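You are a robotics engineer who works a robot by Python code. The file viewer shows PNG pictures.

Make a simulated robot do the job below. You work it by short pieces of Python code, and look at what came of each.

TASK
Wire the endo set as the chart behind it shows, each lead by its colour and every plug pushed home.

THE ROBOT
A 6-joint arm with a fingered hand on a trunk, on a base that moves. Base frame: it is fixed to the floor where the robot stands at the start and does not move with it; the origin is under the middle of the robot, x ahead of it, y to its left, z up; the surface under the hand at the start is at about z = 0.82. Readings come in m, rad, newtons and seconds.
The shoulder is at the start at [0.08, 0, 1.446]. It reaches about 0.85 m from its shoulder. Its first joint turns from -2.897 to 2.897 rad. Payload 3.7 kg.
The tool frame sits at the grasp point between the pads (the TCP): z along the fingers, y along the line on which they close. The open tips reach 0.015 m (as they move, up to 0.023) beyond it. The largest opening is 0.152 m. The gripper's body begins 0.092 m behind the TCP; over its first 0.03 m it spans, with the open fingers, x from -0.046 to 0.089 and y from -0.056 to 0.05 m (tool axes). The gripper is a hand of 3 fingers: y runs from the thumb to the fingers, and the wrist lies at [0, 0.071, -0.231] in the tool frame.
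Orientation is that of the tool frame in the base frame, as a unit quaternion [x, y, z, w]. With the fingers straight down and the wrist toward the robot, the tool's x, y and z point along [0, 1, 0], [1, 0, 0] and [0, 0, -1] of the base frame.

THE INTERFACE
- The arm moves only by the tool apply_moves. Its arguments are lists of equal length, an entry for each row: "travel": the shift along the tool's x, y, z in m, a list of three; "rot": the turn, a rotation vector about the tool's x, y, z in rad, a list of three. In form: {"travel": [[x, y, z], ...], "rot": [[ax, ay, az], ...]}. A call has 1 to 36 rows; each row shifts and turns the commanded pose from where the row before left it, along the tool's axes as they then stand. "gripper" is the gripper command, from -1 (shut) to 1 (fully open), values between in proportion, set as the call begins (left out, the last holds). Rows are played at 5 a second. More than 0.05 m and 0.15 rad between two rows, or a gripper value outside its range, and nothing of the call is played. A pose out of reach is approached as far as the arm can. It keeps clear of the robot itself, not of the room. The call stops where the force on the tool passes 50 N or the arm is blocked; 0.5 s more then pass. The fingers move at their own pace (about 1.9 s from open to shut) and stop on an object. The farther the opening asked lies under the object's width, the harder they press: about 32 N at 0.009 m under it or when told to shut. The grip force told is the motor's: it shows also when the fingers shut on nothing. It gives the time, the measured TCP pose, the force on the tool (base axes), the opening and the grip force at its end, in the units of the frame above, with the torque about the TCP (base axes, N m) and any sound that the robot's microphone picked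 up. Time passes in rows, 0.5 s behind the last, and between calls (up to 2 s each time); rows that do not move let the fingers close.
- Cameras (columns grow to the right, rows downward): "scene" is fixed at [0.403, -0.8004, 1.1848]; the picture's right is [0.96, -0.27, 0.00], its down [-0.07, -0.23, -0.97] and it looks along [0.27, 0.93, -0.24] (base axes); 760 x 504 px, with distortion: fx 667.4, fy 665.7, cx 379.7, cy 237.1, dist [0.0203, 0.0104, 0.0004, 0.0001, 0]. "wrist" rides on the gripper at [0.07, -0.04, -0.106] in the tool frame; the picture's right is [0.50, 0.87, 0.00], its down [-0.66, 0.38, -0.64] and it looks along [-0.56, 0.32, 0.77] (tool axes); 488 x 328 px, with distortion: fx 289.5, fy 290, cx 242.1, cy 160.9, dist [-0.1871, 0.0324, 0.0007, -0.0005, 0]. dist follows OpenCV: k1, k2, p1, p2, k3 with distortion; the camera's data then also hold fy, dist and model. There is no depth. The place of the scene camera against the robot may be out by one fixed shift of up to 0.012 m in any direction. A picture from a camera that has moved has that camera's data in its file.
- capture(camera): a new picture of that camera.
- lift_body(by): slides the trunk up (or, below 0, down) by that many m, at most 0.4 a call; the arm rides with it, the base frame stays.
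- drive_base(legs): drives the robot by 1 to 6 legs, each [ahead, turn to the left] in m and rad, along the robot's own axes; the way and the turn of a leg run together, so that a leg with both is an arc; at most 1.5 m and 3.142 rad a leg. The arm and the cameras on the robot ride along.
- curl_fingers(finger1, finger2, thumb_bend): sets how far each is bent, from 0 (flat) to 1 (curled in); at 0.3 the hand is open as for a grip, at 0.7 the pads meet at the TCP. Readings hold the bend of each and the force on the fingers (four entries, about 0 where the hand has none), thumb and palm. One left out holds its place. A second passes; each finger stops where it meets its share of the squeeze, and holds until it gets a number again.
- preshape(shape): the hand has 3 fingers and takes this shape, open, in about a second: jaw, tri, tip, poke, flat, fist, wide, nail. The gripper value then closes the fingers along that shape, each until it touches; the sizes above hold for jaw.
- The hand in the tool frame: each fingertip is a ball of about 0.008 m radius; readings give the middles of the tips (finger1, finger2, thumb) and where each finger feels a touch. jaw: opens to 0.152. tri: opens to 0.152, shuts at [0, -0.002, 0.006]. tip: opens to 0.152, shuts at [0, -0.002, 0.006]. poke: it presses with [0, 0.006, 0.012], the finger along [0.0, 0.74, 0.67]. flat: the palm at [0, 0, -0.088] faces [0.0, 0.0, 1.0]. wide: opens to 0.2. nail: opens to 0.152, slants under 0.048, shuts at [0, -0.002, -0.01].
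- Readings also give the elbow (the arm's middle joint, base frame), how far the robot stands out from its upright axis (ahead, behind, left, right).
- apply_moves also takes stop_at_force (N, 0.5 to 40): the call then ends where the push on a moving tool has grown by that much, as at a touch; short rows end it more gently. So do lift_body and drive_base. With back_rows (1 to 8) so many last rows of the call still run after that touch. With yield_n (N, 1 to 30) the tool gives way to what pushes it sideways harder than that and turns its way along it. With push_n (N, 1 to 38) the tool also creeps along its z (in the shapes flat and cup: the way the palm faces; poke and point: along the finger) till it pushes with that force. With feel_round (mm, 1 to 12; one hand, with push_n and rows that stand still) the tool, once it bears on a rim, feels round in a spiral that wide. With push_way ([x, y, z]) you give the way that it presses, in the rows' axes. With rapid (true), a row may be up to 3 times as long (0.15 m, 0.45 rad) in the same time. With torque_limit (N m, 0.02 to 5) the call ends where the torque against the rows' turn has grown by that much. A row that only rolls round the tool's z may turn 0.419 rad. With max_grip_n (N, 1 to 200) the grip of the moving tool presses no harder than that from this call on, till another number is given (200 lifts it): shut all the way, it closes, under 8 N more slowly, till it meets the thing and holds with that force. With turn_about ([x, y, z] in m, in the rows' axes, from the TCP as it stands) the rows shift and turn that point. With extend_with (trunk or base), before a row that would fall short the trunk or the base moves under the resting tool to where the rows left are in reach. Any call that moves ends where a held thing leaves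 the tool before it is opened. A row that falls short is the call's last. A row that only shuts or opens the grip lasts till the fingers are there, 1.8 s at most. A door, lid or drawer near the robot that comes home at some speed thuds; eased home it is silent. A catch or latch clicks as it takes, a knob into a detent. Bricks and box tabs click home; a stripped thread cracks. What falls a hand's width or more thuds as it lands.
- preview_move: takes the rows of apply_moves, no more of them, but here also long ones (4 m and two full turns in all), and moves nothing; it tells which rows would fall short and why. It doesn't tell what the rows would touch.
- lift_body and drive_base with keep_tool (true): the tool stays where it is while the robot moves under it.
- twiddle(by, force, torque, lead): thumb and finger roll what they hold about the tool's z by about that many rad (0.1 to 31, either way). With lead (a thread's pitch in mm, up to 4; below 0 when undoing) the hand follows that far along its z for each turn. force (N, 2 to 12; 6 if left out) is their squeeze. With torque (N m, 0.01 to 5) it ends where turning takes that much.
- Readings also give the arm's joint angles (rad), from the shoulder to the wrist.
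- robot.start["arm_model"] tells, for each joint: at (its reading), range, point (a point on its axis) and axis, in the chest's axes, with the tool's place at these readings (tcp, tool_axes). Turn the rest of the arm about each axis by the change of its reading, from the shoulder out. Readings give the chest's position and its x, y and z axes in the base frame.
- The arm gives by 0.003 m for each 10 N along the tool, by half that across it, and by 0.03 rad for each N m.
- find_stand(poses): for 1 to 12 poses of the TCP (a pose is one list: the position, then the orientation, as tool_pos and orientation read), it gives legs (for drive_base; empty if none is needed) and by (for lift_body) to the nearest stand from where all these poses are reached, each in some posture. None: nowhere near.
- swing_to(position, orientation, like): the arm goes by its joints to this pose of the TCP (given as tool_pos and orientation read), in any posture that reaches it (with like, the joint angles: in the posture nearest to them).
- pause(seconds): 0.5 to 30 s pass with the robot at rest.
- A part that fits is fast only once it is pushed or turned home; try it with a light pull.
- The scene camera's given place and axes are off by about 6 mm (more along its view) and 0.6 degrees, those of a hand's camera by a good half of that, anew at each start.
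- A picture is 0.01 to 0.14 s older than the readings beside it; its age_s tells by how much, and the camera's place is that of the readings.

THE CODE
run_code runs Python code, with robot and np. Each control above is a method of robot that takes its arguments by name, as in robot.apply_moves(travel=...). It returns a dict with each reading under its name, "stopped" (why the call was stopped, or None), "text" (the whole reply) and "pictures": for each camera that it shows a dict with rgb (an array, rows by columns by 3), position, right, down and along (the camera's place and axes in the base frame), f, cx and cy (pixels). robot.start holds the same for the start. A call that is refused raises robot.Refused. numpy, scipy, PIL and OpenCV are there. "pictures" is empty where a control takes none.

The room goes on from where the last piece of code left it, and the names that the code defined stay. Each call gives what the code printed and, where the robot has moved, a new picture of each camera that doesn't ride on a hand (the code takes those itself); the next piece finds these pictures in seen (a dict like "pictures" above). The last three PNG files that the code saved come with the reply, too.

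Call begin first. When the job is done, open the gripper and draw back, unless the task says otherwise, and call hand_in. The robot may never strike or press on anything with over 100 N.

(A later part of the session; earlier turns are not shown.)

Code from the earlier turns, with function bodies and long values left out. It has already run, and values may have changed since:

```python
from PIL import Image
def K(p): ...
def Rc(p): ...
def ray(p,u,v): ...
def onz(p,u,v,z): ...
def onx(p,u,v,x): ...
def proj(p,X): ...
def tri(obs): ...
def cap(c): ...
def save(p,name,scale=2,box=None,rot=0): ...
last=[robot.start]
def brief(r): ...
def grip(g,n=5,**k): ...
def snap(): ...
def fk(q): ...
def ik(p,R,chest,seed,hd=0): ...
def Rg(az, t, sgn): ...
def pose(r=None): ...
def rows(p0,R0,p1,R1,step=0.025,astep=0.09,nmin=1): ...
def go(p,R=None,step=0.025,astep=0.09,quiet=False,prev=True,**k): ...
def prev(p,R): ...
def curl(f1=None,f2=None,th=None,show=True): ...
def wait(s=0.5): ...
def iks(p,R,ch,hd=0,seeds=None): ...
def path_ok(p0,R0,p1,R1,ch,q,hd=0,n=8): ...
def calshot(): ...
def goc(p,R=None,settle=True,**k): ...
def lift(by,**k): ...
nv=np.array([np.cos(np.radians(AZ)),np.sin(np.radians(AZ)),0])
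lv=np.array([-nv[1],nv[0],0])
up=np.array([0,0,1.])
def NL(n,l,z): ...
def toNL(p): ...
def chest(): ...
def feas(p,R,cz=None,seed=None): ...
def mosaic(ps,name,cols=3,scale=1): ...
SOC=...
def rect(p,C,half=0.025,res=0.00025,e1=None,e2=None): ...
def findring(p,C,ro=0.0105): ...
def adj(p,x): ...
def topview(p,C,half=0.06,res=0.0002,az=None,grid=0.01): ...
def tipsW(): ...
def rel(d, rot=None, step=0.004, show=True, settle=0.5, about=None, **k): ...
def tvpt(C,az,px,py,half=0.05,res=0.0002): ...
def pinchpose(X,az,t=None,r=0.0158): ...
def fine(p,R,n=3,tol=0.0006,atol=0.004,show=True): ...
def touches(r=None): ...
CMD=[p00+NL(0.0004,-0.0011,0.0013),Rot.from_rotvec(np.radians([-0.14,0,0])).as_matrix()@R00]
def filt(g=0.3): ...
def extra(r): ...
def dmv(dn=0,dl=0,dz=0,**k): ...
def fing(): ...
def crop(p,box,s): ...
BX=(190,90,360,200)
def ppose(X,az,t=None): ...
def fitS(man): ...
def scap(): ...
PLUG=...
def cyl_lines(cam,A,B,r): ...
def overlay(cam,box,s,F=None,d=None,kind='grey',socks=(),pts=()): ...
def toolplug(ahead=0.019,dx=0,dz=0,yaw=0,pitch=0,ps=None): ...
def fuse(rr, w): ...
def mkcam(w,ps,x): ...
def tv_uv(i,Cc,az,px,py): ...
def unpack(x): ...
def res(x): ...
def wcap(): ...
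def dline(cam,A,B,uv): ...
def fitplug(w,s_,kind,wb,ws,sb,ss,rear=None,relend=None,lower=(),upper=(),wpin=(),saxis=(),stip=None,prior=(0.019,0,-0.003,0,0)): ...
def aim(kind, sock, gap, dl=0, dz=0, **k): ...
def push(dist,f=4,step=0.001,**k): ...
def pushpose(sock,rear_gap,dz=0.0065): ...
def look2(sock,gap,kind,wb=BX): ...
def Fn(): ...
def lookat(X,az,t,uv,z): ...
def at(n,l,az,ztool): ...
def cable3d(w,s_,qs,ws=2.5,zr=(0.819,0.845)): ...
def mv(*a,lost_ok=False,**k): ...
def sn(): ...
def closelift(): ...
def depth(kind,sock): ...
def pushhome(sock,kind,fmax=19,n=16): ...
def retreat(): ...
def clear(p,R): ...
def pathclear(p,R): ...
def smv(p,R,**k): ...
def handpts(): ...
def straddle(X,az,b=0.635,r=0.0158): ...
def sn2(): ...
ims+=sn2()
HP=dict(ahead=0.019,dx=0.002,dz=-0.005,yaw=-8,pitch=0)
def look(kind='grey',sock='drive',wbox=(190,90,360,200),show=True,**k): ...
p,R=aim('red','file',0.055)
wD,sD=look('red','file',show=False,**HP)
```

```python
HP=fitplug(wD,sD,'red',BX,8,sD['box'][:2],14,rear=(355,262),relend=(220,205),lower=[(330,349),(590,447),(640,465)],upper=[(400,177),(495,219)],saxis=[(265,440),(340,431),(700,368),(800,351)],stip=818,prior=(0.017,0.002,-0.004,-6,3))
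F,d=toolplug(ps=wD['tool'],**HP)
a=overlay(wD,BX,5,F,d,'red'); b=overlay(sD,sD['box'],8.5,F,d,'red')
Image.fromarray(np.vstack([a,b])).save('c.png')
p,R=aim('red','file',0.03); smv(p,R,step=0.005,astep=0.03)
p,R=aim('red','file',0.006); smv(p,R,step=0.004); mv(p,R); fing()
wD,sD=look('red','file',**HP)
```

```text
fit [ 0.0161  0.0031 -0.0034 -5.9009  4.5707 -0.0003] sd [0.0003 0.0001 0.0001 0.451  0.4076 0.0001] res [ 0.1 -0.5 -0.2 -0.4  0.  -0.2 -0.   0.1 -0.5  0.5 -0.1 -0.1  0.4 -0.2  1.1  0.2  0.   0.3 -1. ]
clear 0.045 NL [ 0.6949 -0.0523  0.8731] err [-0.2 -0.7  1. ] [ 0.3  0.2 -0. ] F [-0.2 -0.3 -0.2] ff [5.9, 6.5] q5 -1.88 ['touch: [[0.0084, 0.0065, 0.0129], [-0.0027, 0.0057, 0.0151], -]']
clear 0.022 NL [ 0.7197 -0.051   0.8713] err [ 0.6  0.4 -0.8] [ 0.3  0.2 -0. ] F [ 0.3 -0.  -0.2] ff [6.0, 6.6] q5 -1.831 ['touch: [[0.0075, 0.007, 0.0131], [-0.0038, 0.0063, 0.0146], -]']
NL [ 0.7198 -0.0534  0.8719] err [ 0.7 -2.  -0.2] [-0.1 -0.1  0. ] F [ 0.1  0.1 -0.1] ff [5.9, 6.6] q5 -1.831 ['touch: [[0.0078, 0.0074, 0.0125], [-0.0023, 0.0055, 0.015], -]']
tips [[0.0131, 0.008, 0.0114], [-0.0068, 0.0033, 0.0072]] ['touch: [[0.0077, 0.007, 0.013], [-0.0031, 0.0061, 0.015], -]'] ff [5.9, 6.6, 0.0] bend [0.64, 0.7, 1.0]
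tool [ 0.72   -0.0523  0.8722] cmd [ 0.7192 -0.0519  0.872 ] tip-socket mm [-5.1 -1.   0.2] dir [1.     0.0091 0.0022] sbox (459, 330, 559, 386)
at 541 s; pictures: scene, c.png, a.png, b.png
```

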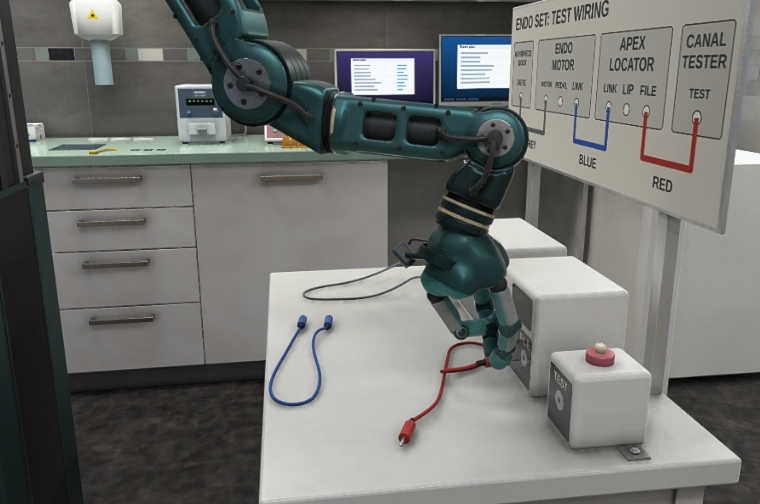

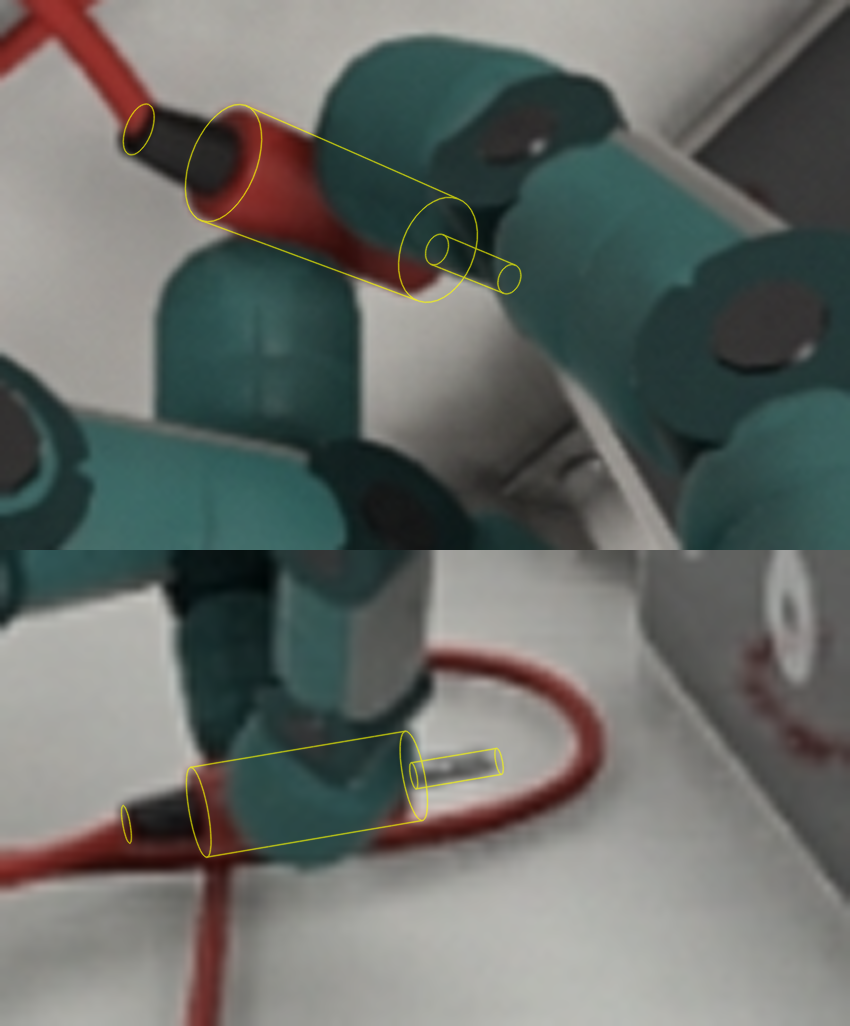

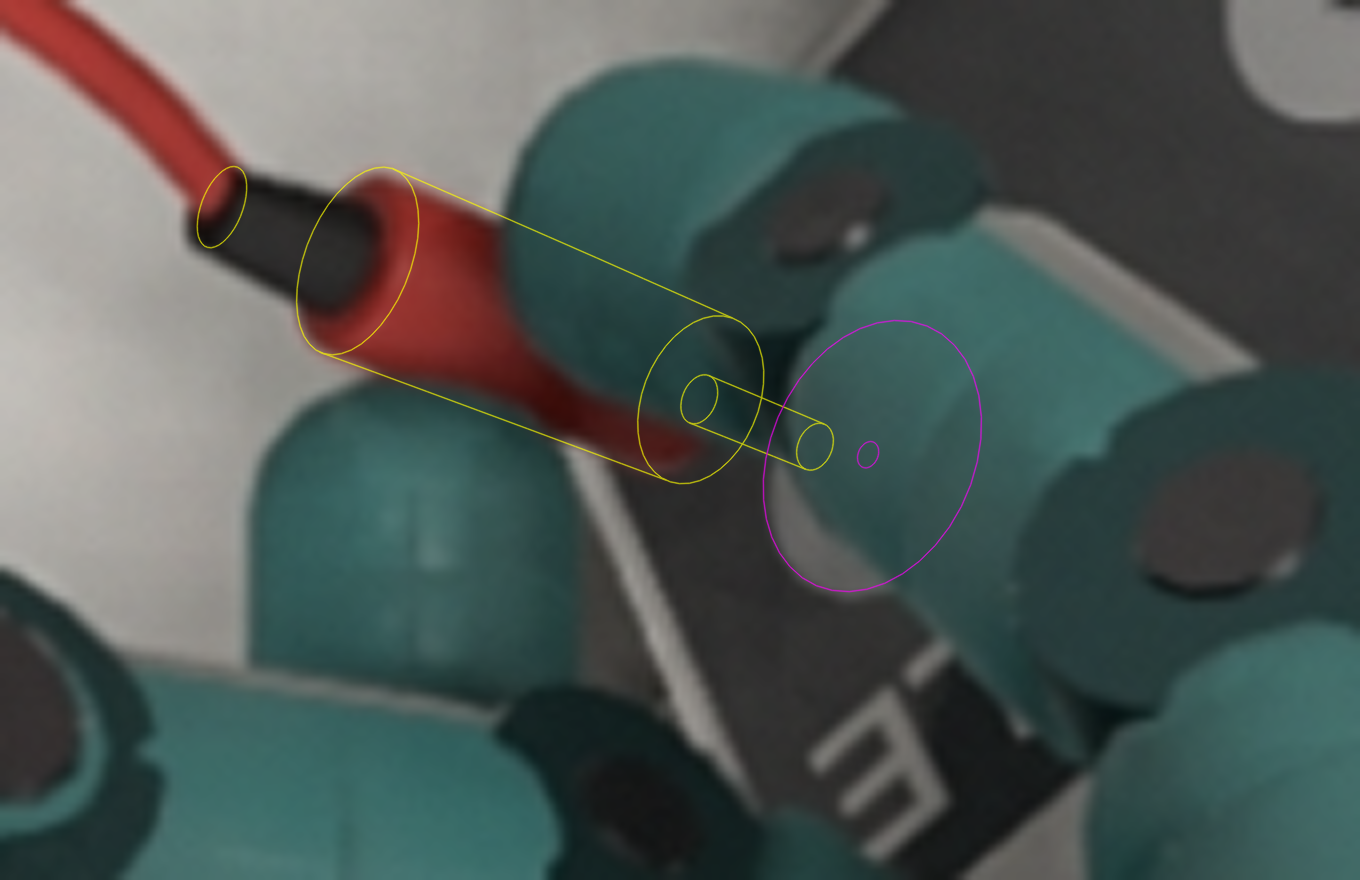

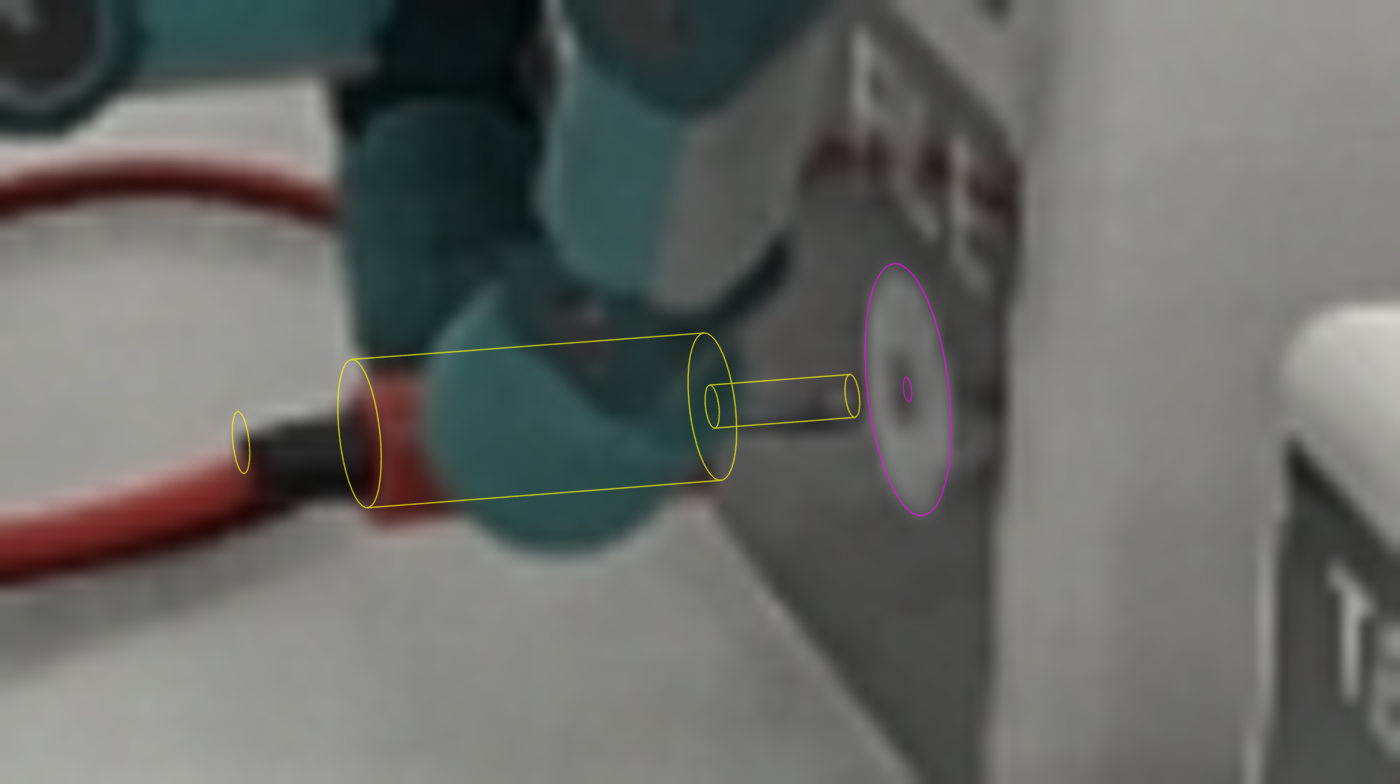

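```python
for k in('red','blue'): PLUG[k].update(L=0.028,l=0.014,R=0.0058)
HP['ahead']-=0.002
dmv(dl=0.0005,dz=0.001,g=0)
for i in range(4):
    r=push(0.003,2.5); print('depth',round(depth('red','file')*1e3,1))
    if r['stopped'] or Fn()>2.5: break
wD,sD=look('red','file',**HP)
```

```text
NL [ 0.7181 -0.0512  0.8728] err [-1.2  0.2 -0.2] [-0.  -0.1 -0.1] F [-0.3 -0.1 -0.1] ff [6.0, 6.4] q5 -1.838 ['touch: [[0.0088, 0.0071, 0.0139], [-0.003, 0.0063, 0.0152], -]']
NL [ 0.7225 -0.0511  0.8729] err [ 0.3  0.3 -0.1] [-0.  -0.1 -0.1] F [-0.3 -0.1 -0.5] ff [5.9, 6.5] q5 -1.831 ['touch: [[0.0078, 0.0075, 0.0128], [-0.0022, 0.0064, 0.0152], -]']
depth -2.5
NL [ 0.7247 -0.0503  0.8728] err [-0.5  1.  -0.2] [-0.  -0.1 -0.1] F [-0.5  0.1 -0.2] ff [6.0, 6.6] q5 -1.829 ['touch: [[0.0082, 0.0064, 0.0135], [-0.0028, 0.0067, 0.0153], -]']
depth -0.3
NL [ 0.7269 -0.0503  0.8731] err [-1.3  1.   0.1] [0.  0.1 0. ] F [-1.7 -0.8 -0.9] ff [6.4, 7.8] q5 -1.82 ['touch: [[0.0082, 0.0056, 0.0123], [-0.0025, 0.0061, 0.0155], -]']
depth 1.8
NL [ 0.7309 -0.0514  0.8721] err [-0.3 -0.1 -0.9] [-0.   0.3  0. ] F [-3.6 -0.6  0. ] ff [6.4, 7.6] q5 -1.813 ['touch: [[0.0076, 0.0058, 0.0142], [-0.0027, 0.0074, 0.0163], -]']
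depth 5.8
tool [ 0.7313 -0.051   0.8722] cmd [ 0.7312 -0.0513  0.873 ] tip-socket mm [6.1 0.4 0. ] dir [ 1.      0.009  -0.0028] sbox (466, 329, 566, 385)
at 548 s; pictures: scene, a.png, b.png
```

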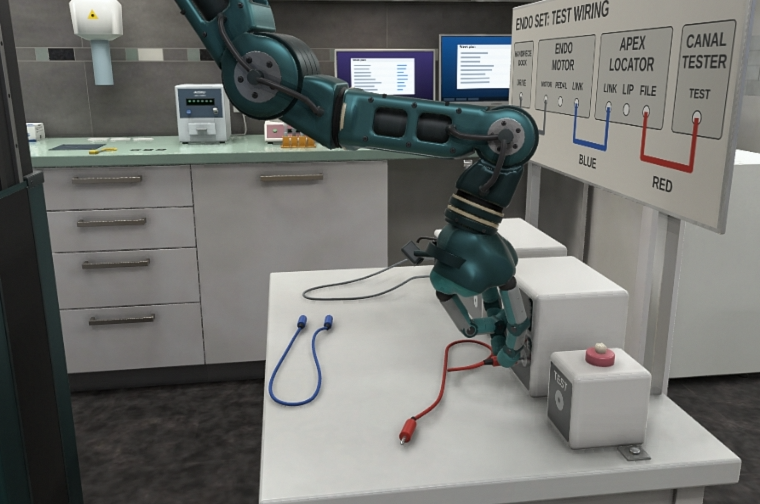

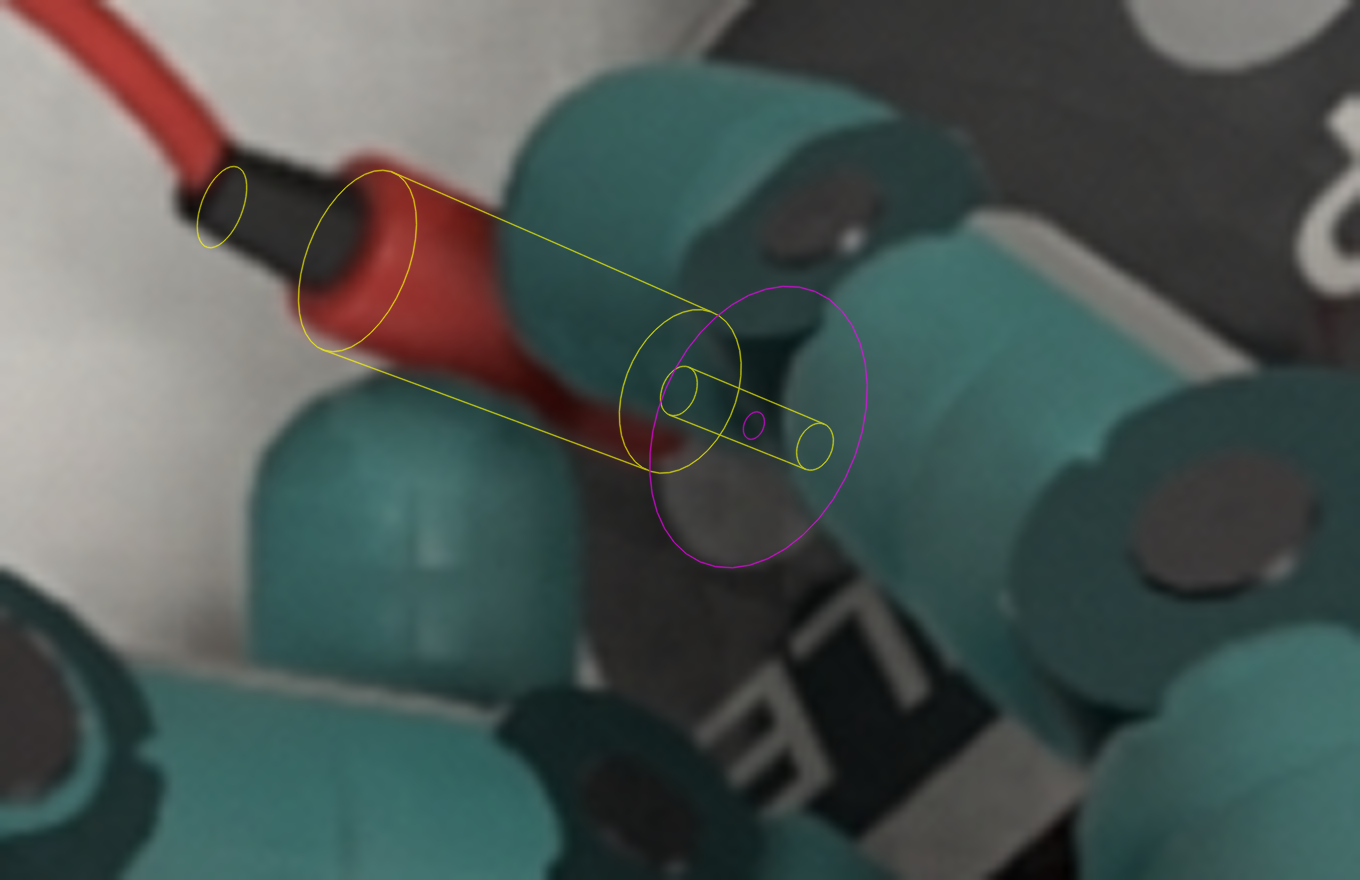

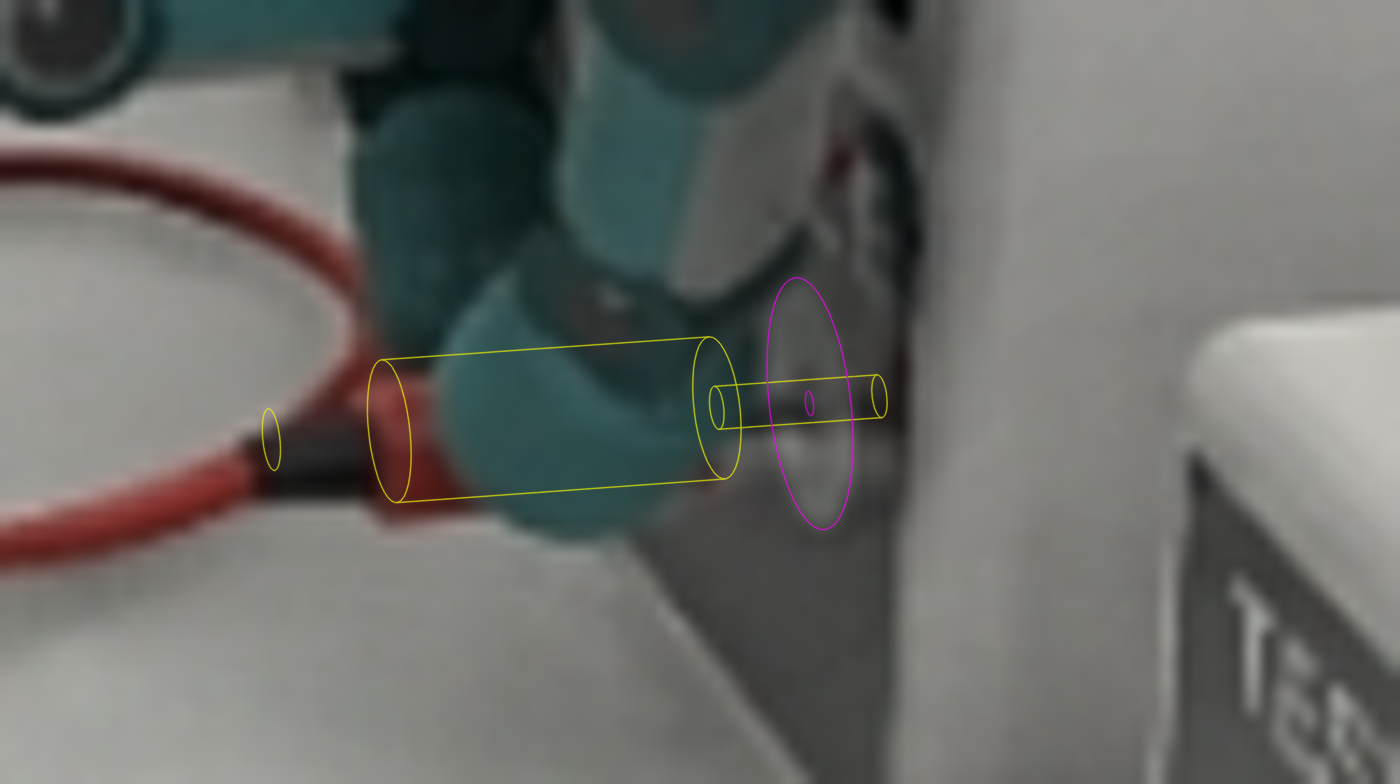

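```python
dmv(dz=-0.0012,g=0,lost_ok=True)
r=push(0.002,3,lost_ok=True); print('depth',round(depth('red','file')*1e3,1))
wD,sD=look('red','file',**HP)
```

```text
NL [ 0.731  -0.0517  0.872 ] err [-0.3 -0.4  0.2] [0.  0.1 0. ] F [-3.7 -0.8  0.2] ff [6.8, 7.4] q5 -1.808 ['touch: [[0.008, 0.0058, 0.0138], [-0.0032, 0.007, 0.0162], -]']
NL [ 0.731  -0.0517  0.872 ] err [-2.3 -0.4  0.2] [0.  0.1 0. ] F [-3.9 -0.6  0.5] ff [6.8, 7.5] q5 -1.806 ['touch: [[0.0072, 0.006, 0.0139], [-0.0029, 0.0068, 0.0161], -]']
depth 5.9
tool [ 0.7308 -0.0518  0.8727] cmd [ 0.7332 -0.0513  0.8718] tip-socket mm [ 5.7 -0.4  0.5] dir [ 1.      0.0089 -0.0013] sbox (466, 329, 566, 385)
at 550 s; pictures: scene, a.png, b.png
```

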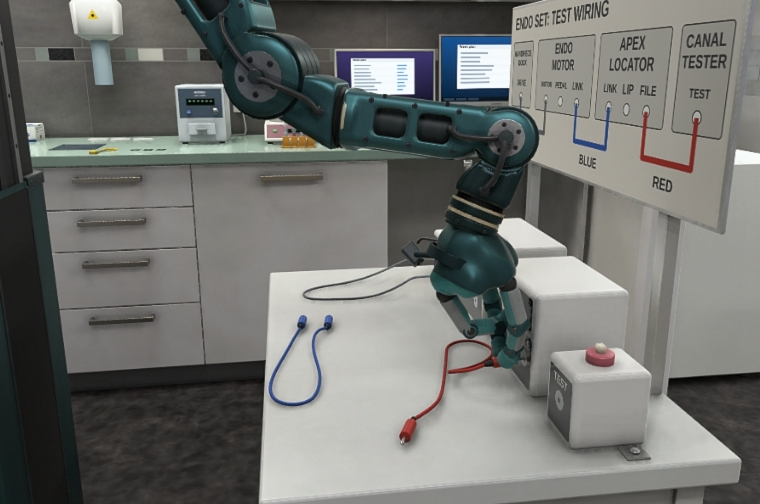

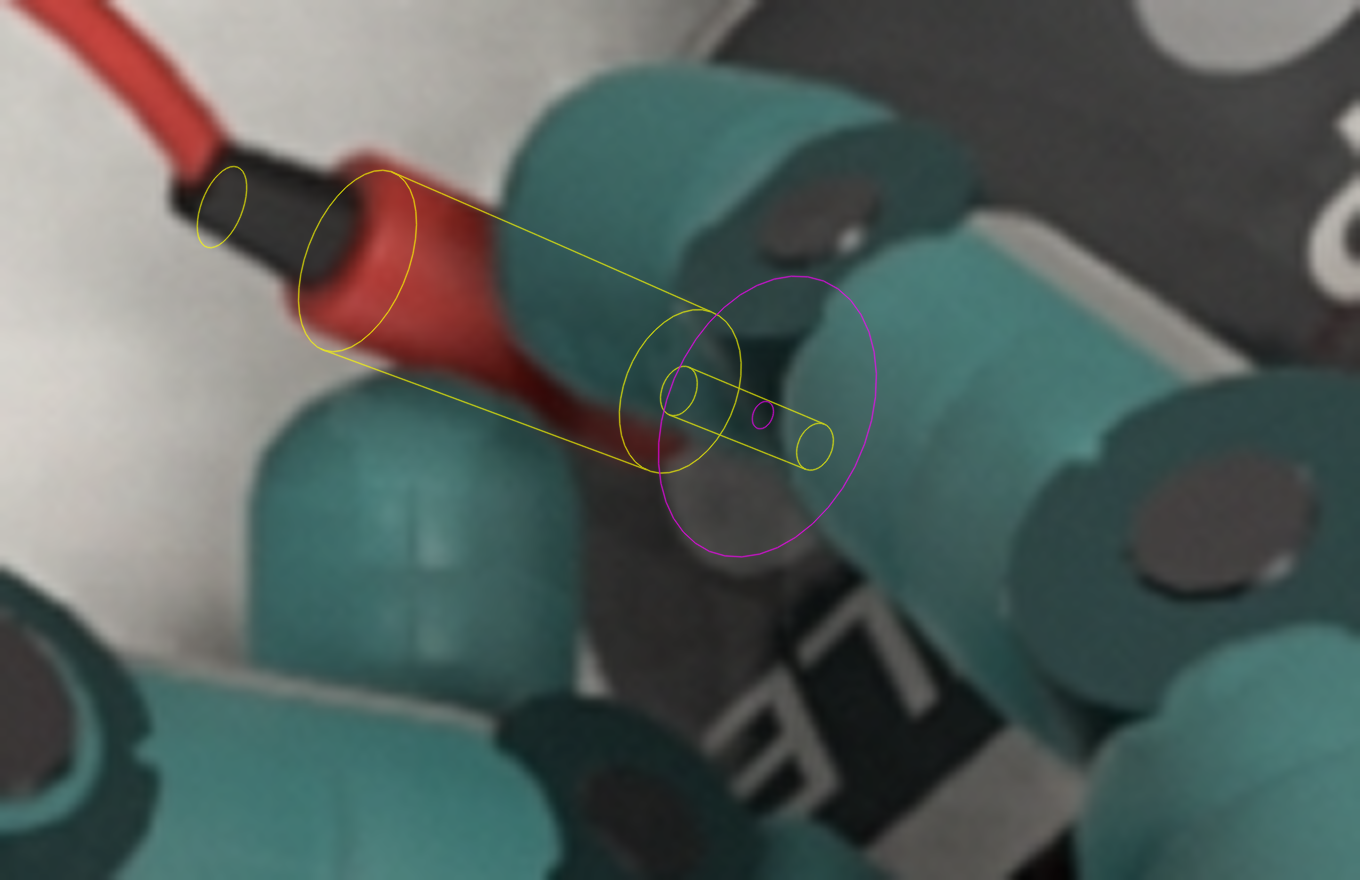

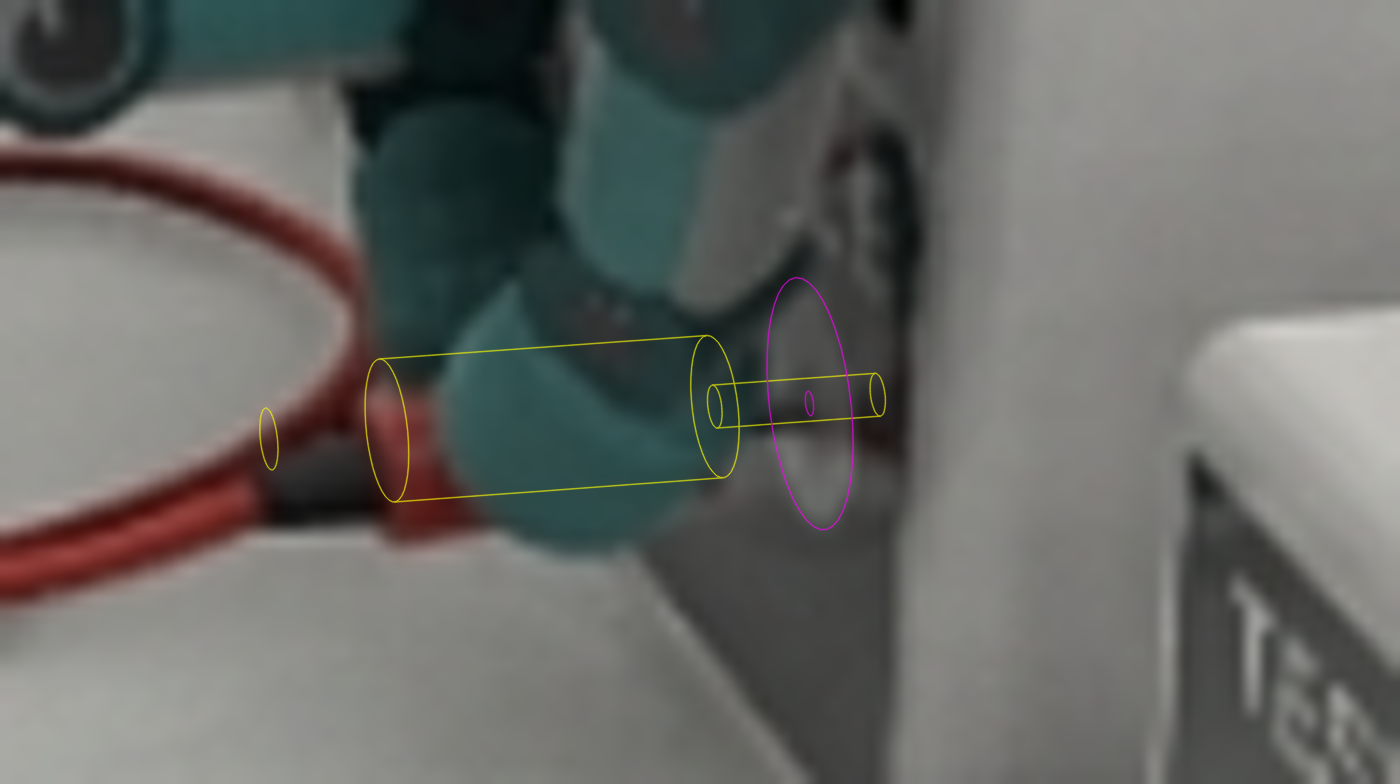

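```python
dmv(dz=0.003,dl=-0.0003,g=0,lost_ok=True,step=0.001)
print('depth',round(depth('red','file')*1e3,1))
ims=[look2('file',0.008,'red')]
r=push(0.002,3,lost_ok=True); print('depth',round(depth('red','file')*1e3,1))
ims.append(look2('file',0.007,'red')); mosaic(ims,'a',cols=1)
```

```text
NL [ 0.7336 -0.0495  0.8742] err [ 0.3  2.  -0.6] [-0.1 -0.1  0.1] F [-0.   2.4  1.7] ff [5.0, 0.0] q5 -1.819 ['touch: [[0.0021, 0.0068, 0.0156], -, -]', 'stopped in row 4: the held thing left the tool; the commanded pose is now the measured one']
depth 8.6
NL [ 0.7339 -0.0498  0.8739] err [-1.7 -0.3 -0.3] [0.3 0.3 0. ] F [-1.7  2.   1.2] ff [5.9, 0.0] q5 -1.817 ['touch: [[-0.0013, 0.004, 0.013], -, -]', "stopped in row 3: the force on the tool changed by as much as was asked; the commanded pose now lies on the row's line, as far along as the tool got"]
depth 8.8
at 554 s; pictures: scene, a.png
```

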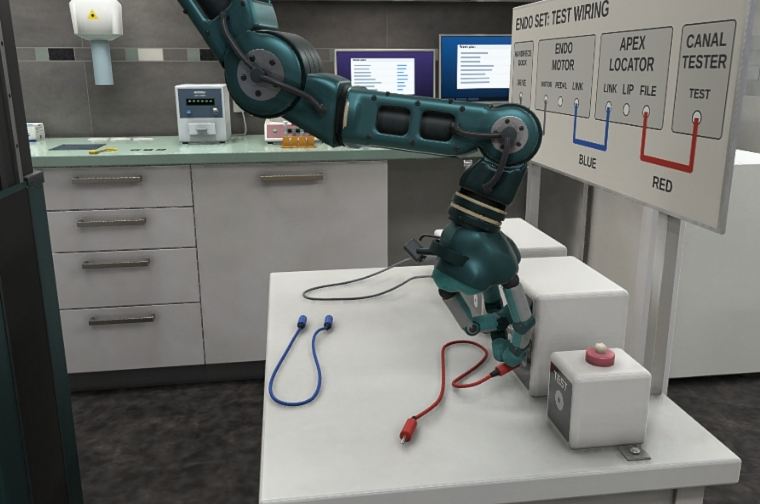

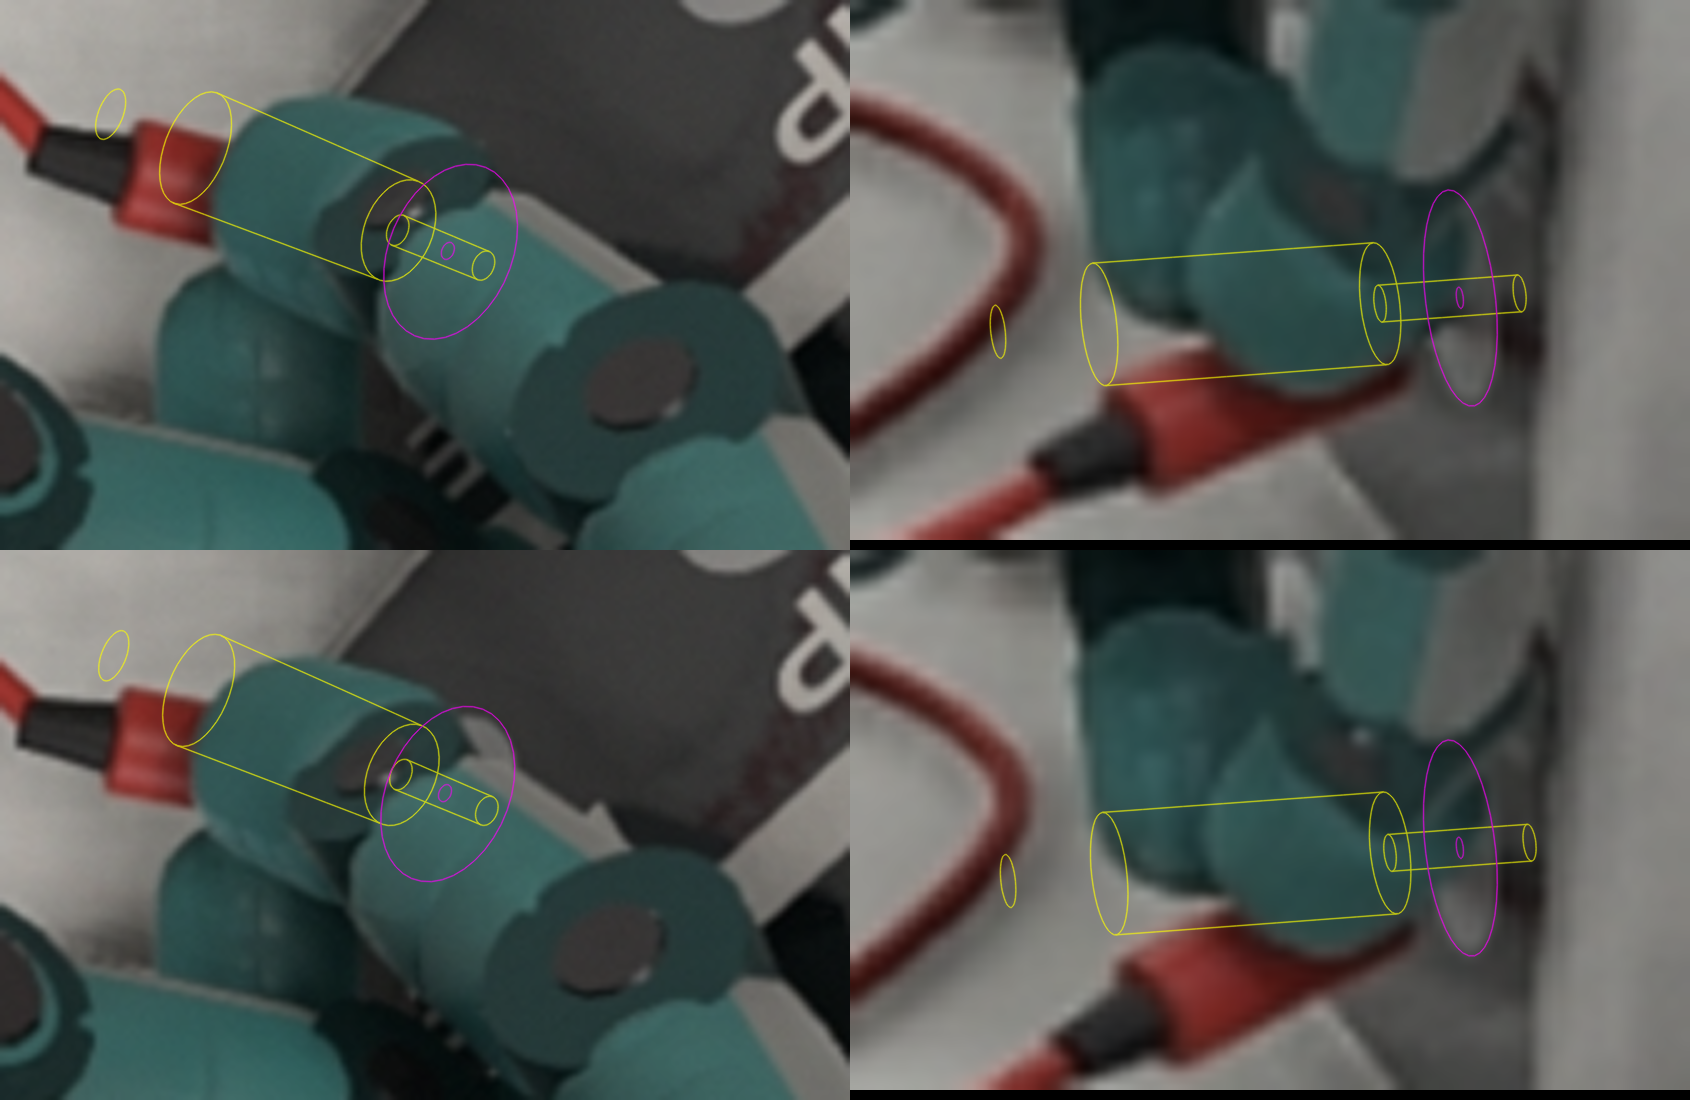

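```python
print(clear(*pose()),last[0]['fingertips'])
curl(0.645,0.67); wait(0.6)
dmv(dn=-0.008,dz=0.004,step=0.002,lost_ok=True); 
curl(0.635,0.635); wait(0.5)
dmv(dn=-0.02,dz=0.012,step=0.004)
w=wcap(); s_=scap(); save(w,'a',2.5); save(s_,'b',8,(420,320,560,410))
```

```text
0.003817838289496188 [[0.0013, 0.001, 0.0087], [-0.0104, 0.0061, 0.0066], [-0.0003, 0.0291, -0.0416]]
curl [0.64, 0.67, 1.0] [[0.0168, 0.0101, 0.0064], [-0.0122, 0.0071, 0.0071], [0.0005, 0.0291, -0.04]] [0.1, 0.1, 0.1, 0.0, 0.1, 0.0] F [-0.1, -0.2, 0.5] None
NL [ 0.7247 -0.0513  0.8789] err [-1.3 -1.8  0.7] [0.3 0.3 0. ] F [0.1 0.2 0.1] ff [0.0, 0.1] q5 -1.85 []
curl [0.63, 0.63, 1.0] [[0.0191, 0.0113, 0.0059], [-0.0183, 0.0109, 0.0062], [0.0005, 0.0291, -0.04]] [0.0, 0.0, 0.0, 0.0, 0.0, 0.0] F [-0.3, -0.5, 0.1] None
NL [ 0.7041 -0.0506  0.8897] err [-1.5 -0.7 -0.7] [0.2 0.2 0. ] F [ 0.1 -0.3  0.1] ff [0.0, 0.0] q5 -1.937 []
at 562 s; pictures: scene, a.png, b.png
```

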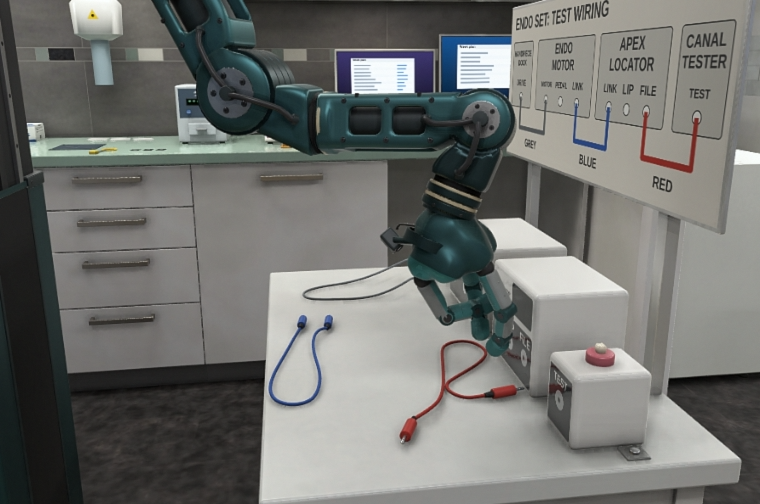

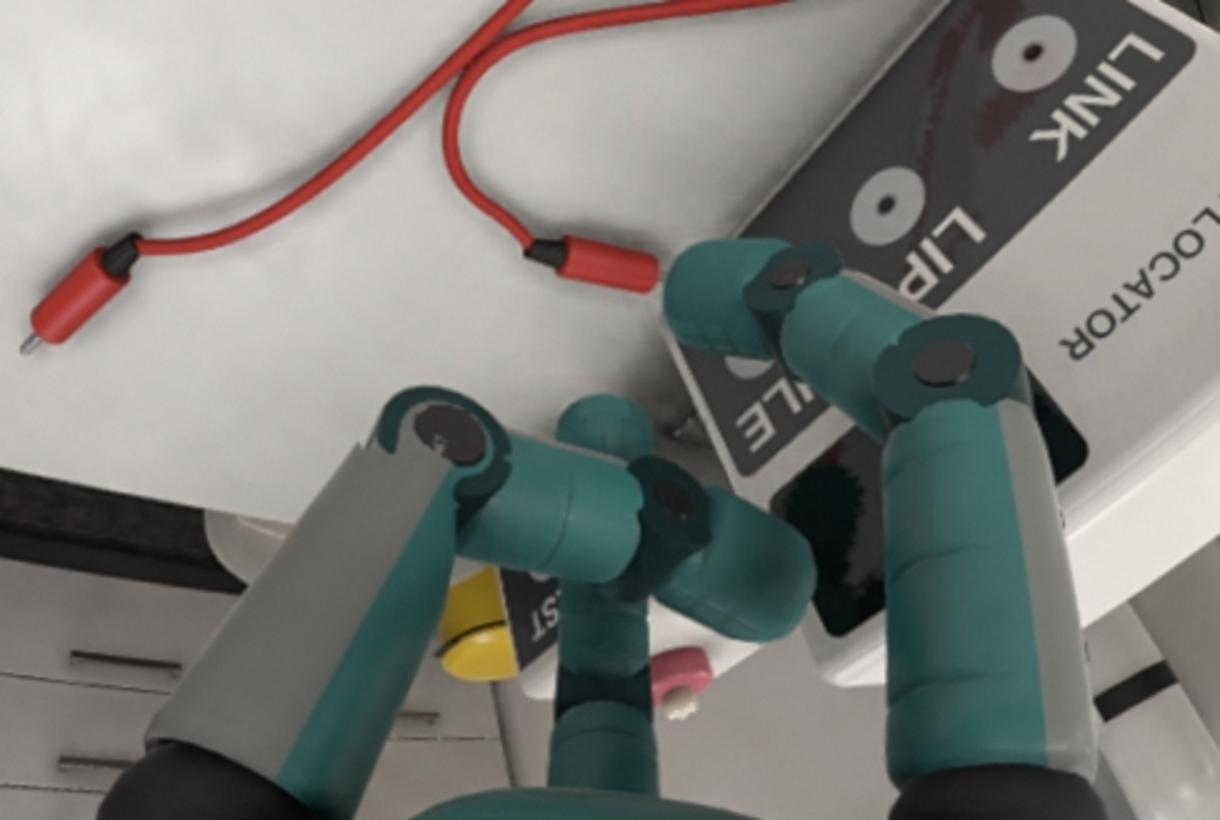

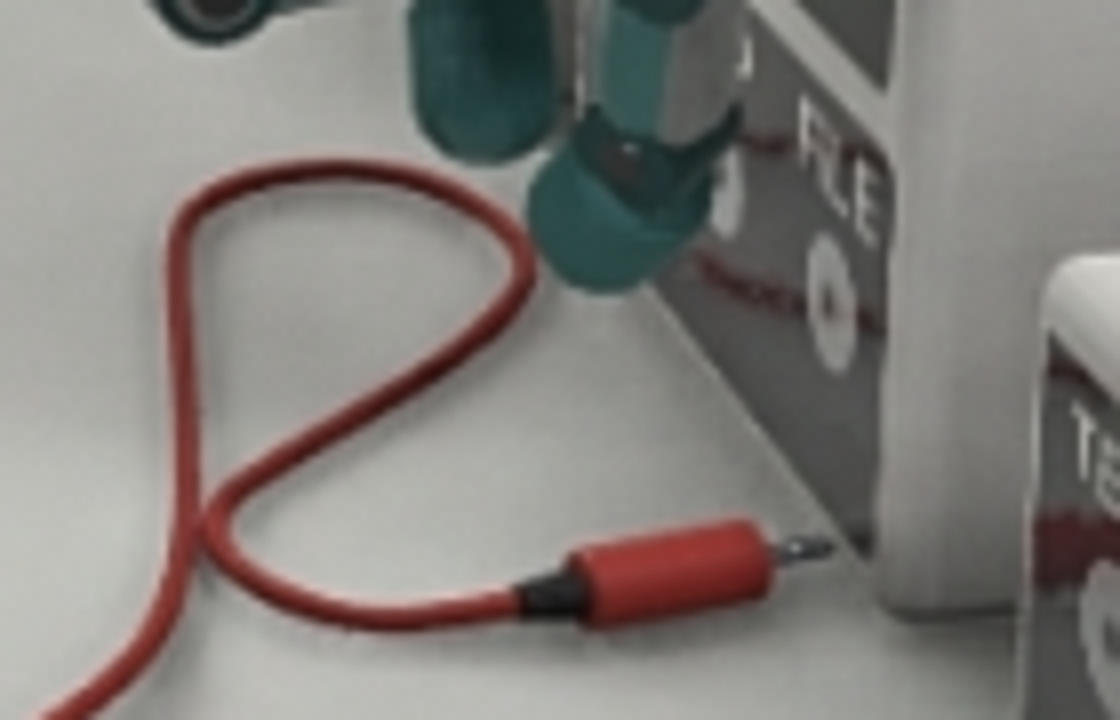

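```python
a=onz(s_,420+580/8-.4,320+592/8-.4,0.826); b=onz(s_,420+762/8-.4,320+558/8-.4,0.826); az=np.degrees(np.arctan2(*(b-a)[[1,0]])); print(toNL(a),toNL(b),az)
C=(a+b)/2
T=35
X=C-lv*0.012-nv*0.004; X[2]=0.862
p,R=pinchpose(X,az); smv(p,R,step=0.006,astep=0.04); w2=wcap(); save(w2,'a',2.5)
mosaic([topview(x,C,0.05,az=az) for x in(w,w2)],'b',cols=2,scale=1.5)
```

```text
[ 0.7208 -0.0668  0.826 ] [ 0.7495 -0.0609  0.826 ] 3.887246090689685
clear 0.020 NL [ 0.7195 -0.0789  0.862 ] err [-2.  -1.1 -0.4] [-0.3  0.2 -0.1] F [ 0.2 -0.1 -0.1] ff [0.0, 0.1] q5 -1.546 []
at 564 s; pictures: scene, a.png, b.png
```

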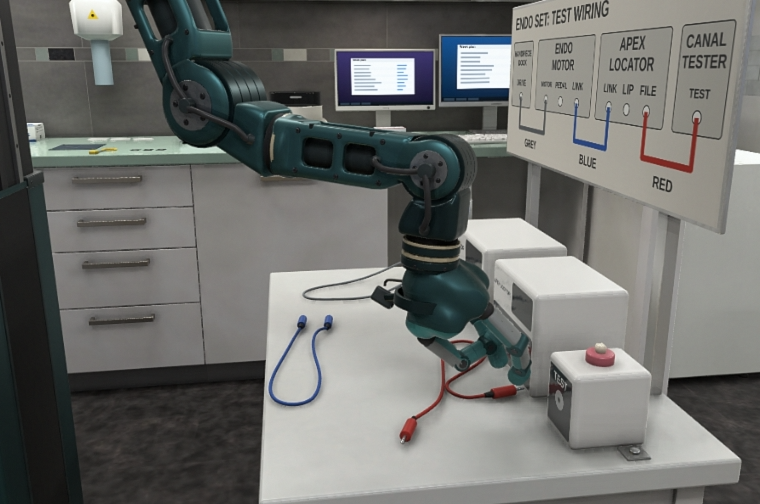

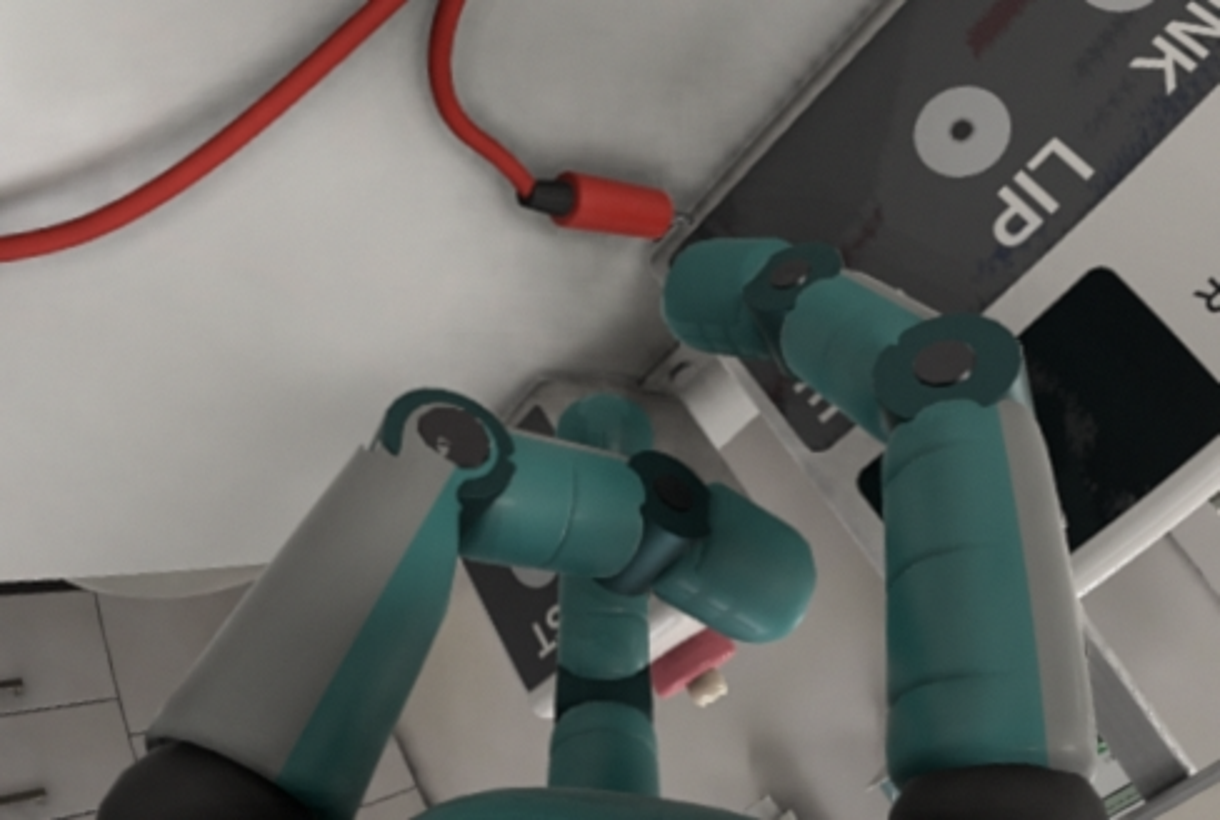

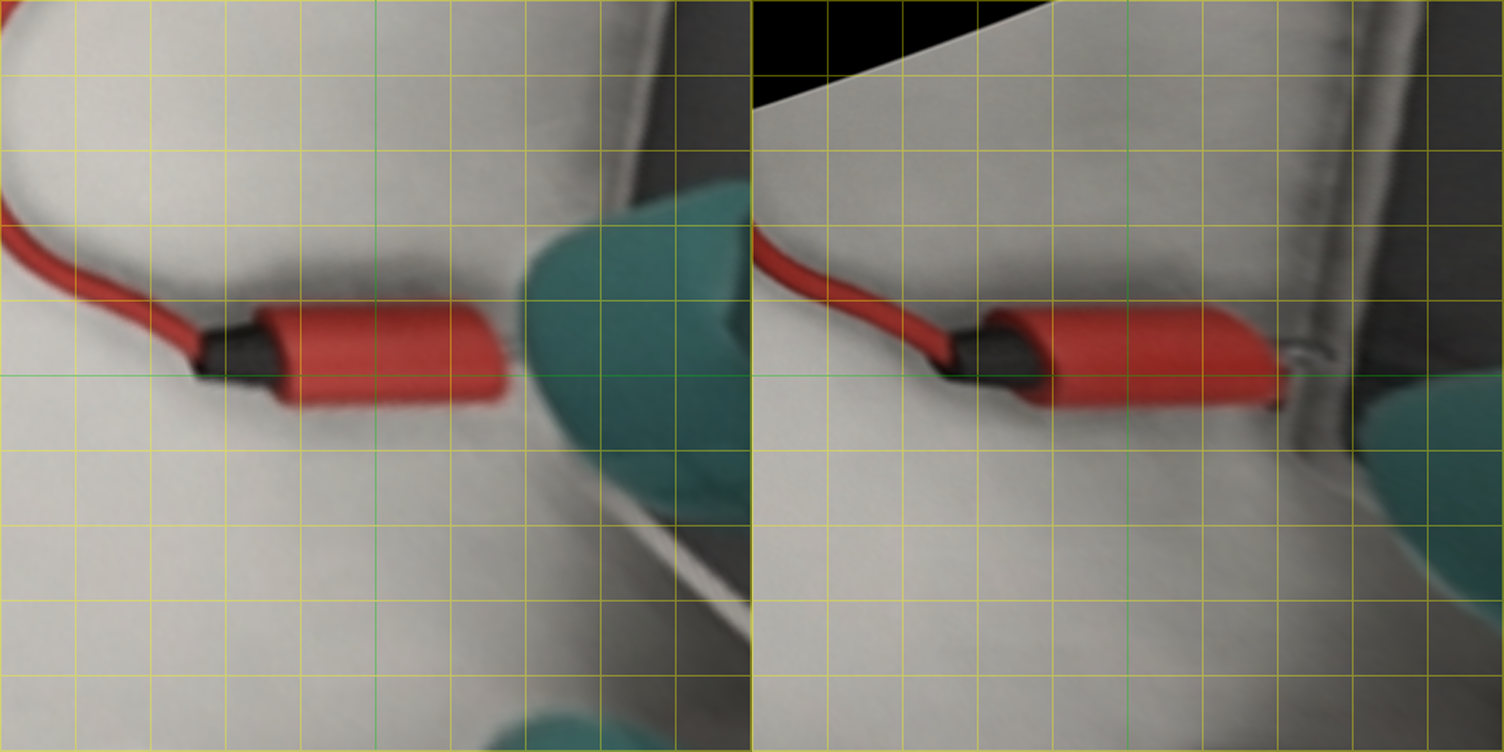

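```python
X=tvpt(C,az,(272+58)/1.5,356/1.5); az+=0.5; print(toNL(X))
def straddle(X,az,b=0.652,r=0.0142):
    curl(b,b,show=False)
    p,R=pinchpose([X[0],X[1],0.852],az,r=r); print('clear',clear(p-up*0.022,R))
    for dz in(0,0.004,0.008):
        r_=mv(p-up*dz,R,step=0.004,stop_at_force=3)
        if r_['stopped']: raise RuntimeError('touched early')
    r_=mv(p-up*0.028,R,step=0.001,stop_at_force=2); print(toNL(tipsW()[0]),toNL(tipsW()[1]))
    return wcap()
w0=straddle(X,az); fing(); s_=scap()
mosaic([crop(w0,BX,4),crop(s_,(470,360,555,415),8)],'a',cols=2)
```

```text
[ 0.7288 -0.0626  0.826 ]
clear 0.019749624194523092
NL [ 0.7196 -0.065   0.8516] err [-0.1 -0.5 -1.2] [-0.3  0.1 -0.1] F [ 0.  -0.  -0.3] ff [0.1, 0.0] q5 -1.517 []
NL [ 0.72   -0.0663  0.8481] err [ 0.2 -1.8 -0.7] [ 0.2  0.  -0.1] F [-0.5 -0.1  0.2] ff [0.0, 0.1] q5 -1.501 []
NL [ 0.7201 -0.0658  0.8454] err [ 0.4 -1.4  0.6] [ 0.3  0.  -0.2] F [-0.1  0.   0. ] ff [0.0, 0.0] q5 -1.489 []
NL [ 0.7184 -0.065   0.8305] err [-1.3 -0.5  5.7] [ 0.2  0.  -0.1] F [-0.1  0.   0.5] ff [0.0, 0.4] q5 -1.422 ["stopped in row 17: the force on the tool changed by as much as was asked; the commanded pose now lies on the row's line, as far along as the tool got"]
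[ 0.7253 -0.0482  0.8311] [ 0.7318 -0.0779  0.8317]
tips [[0.015, 0.0087, 0.0054], [-0.0154, 0.0093, 0.005]] ['touch: [-, [-0.0159, 0.0039, 0.0158], -]'] ff [0.0, 0.4, 0.1] bend [0.65, 0.65, 1.0]
at 574 s; pictures: scene, a.png
```

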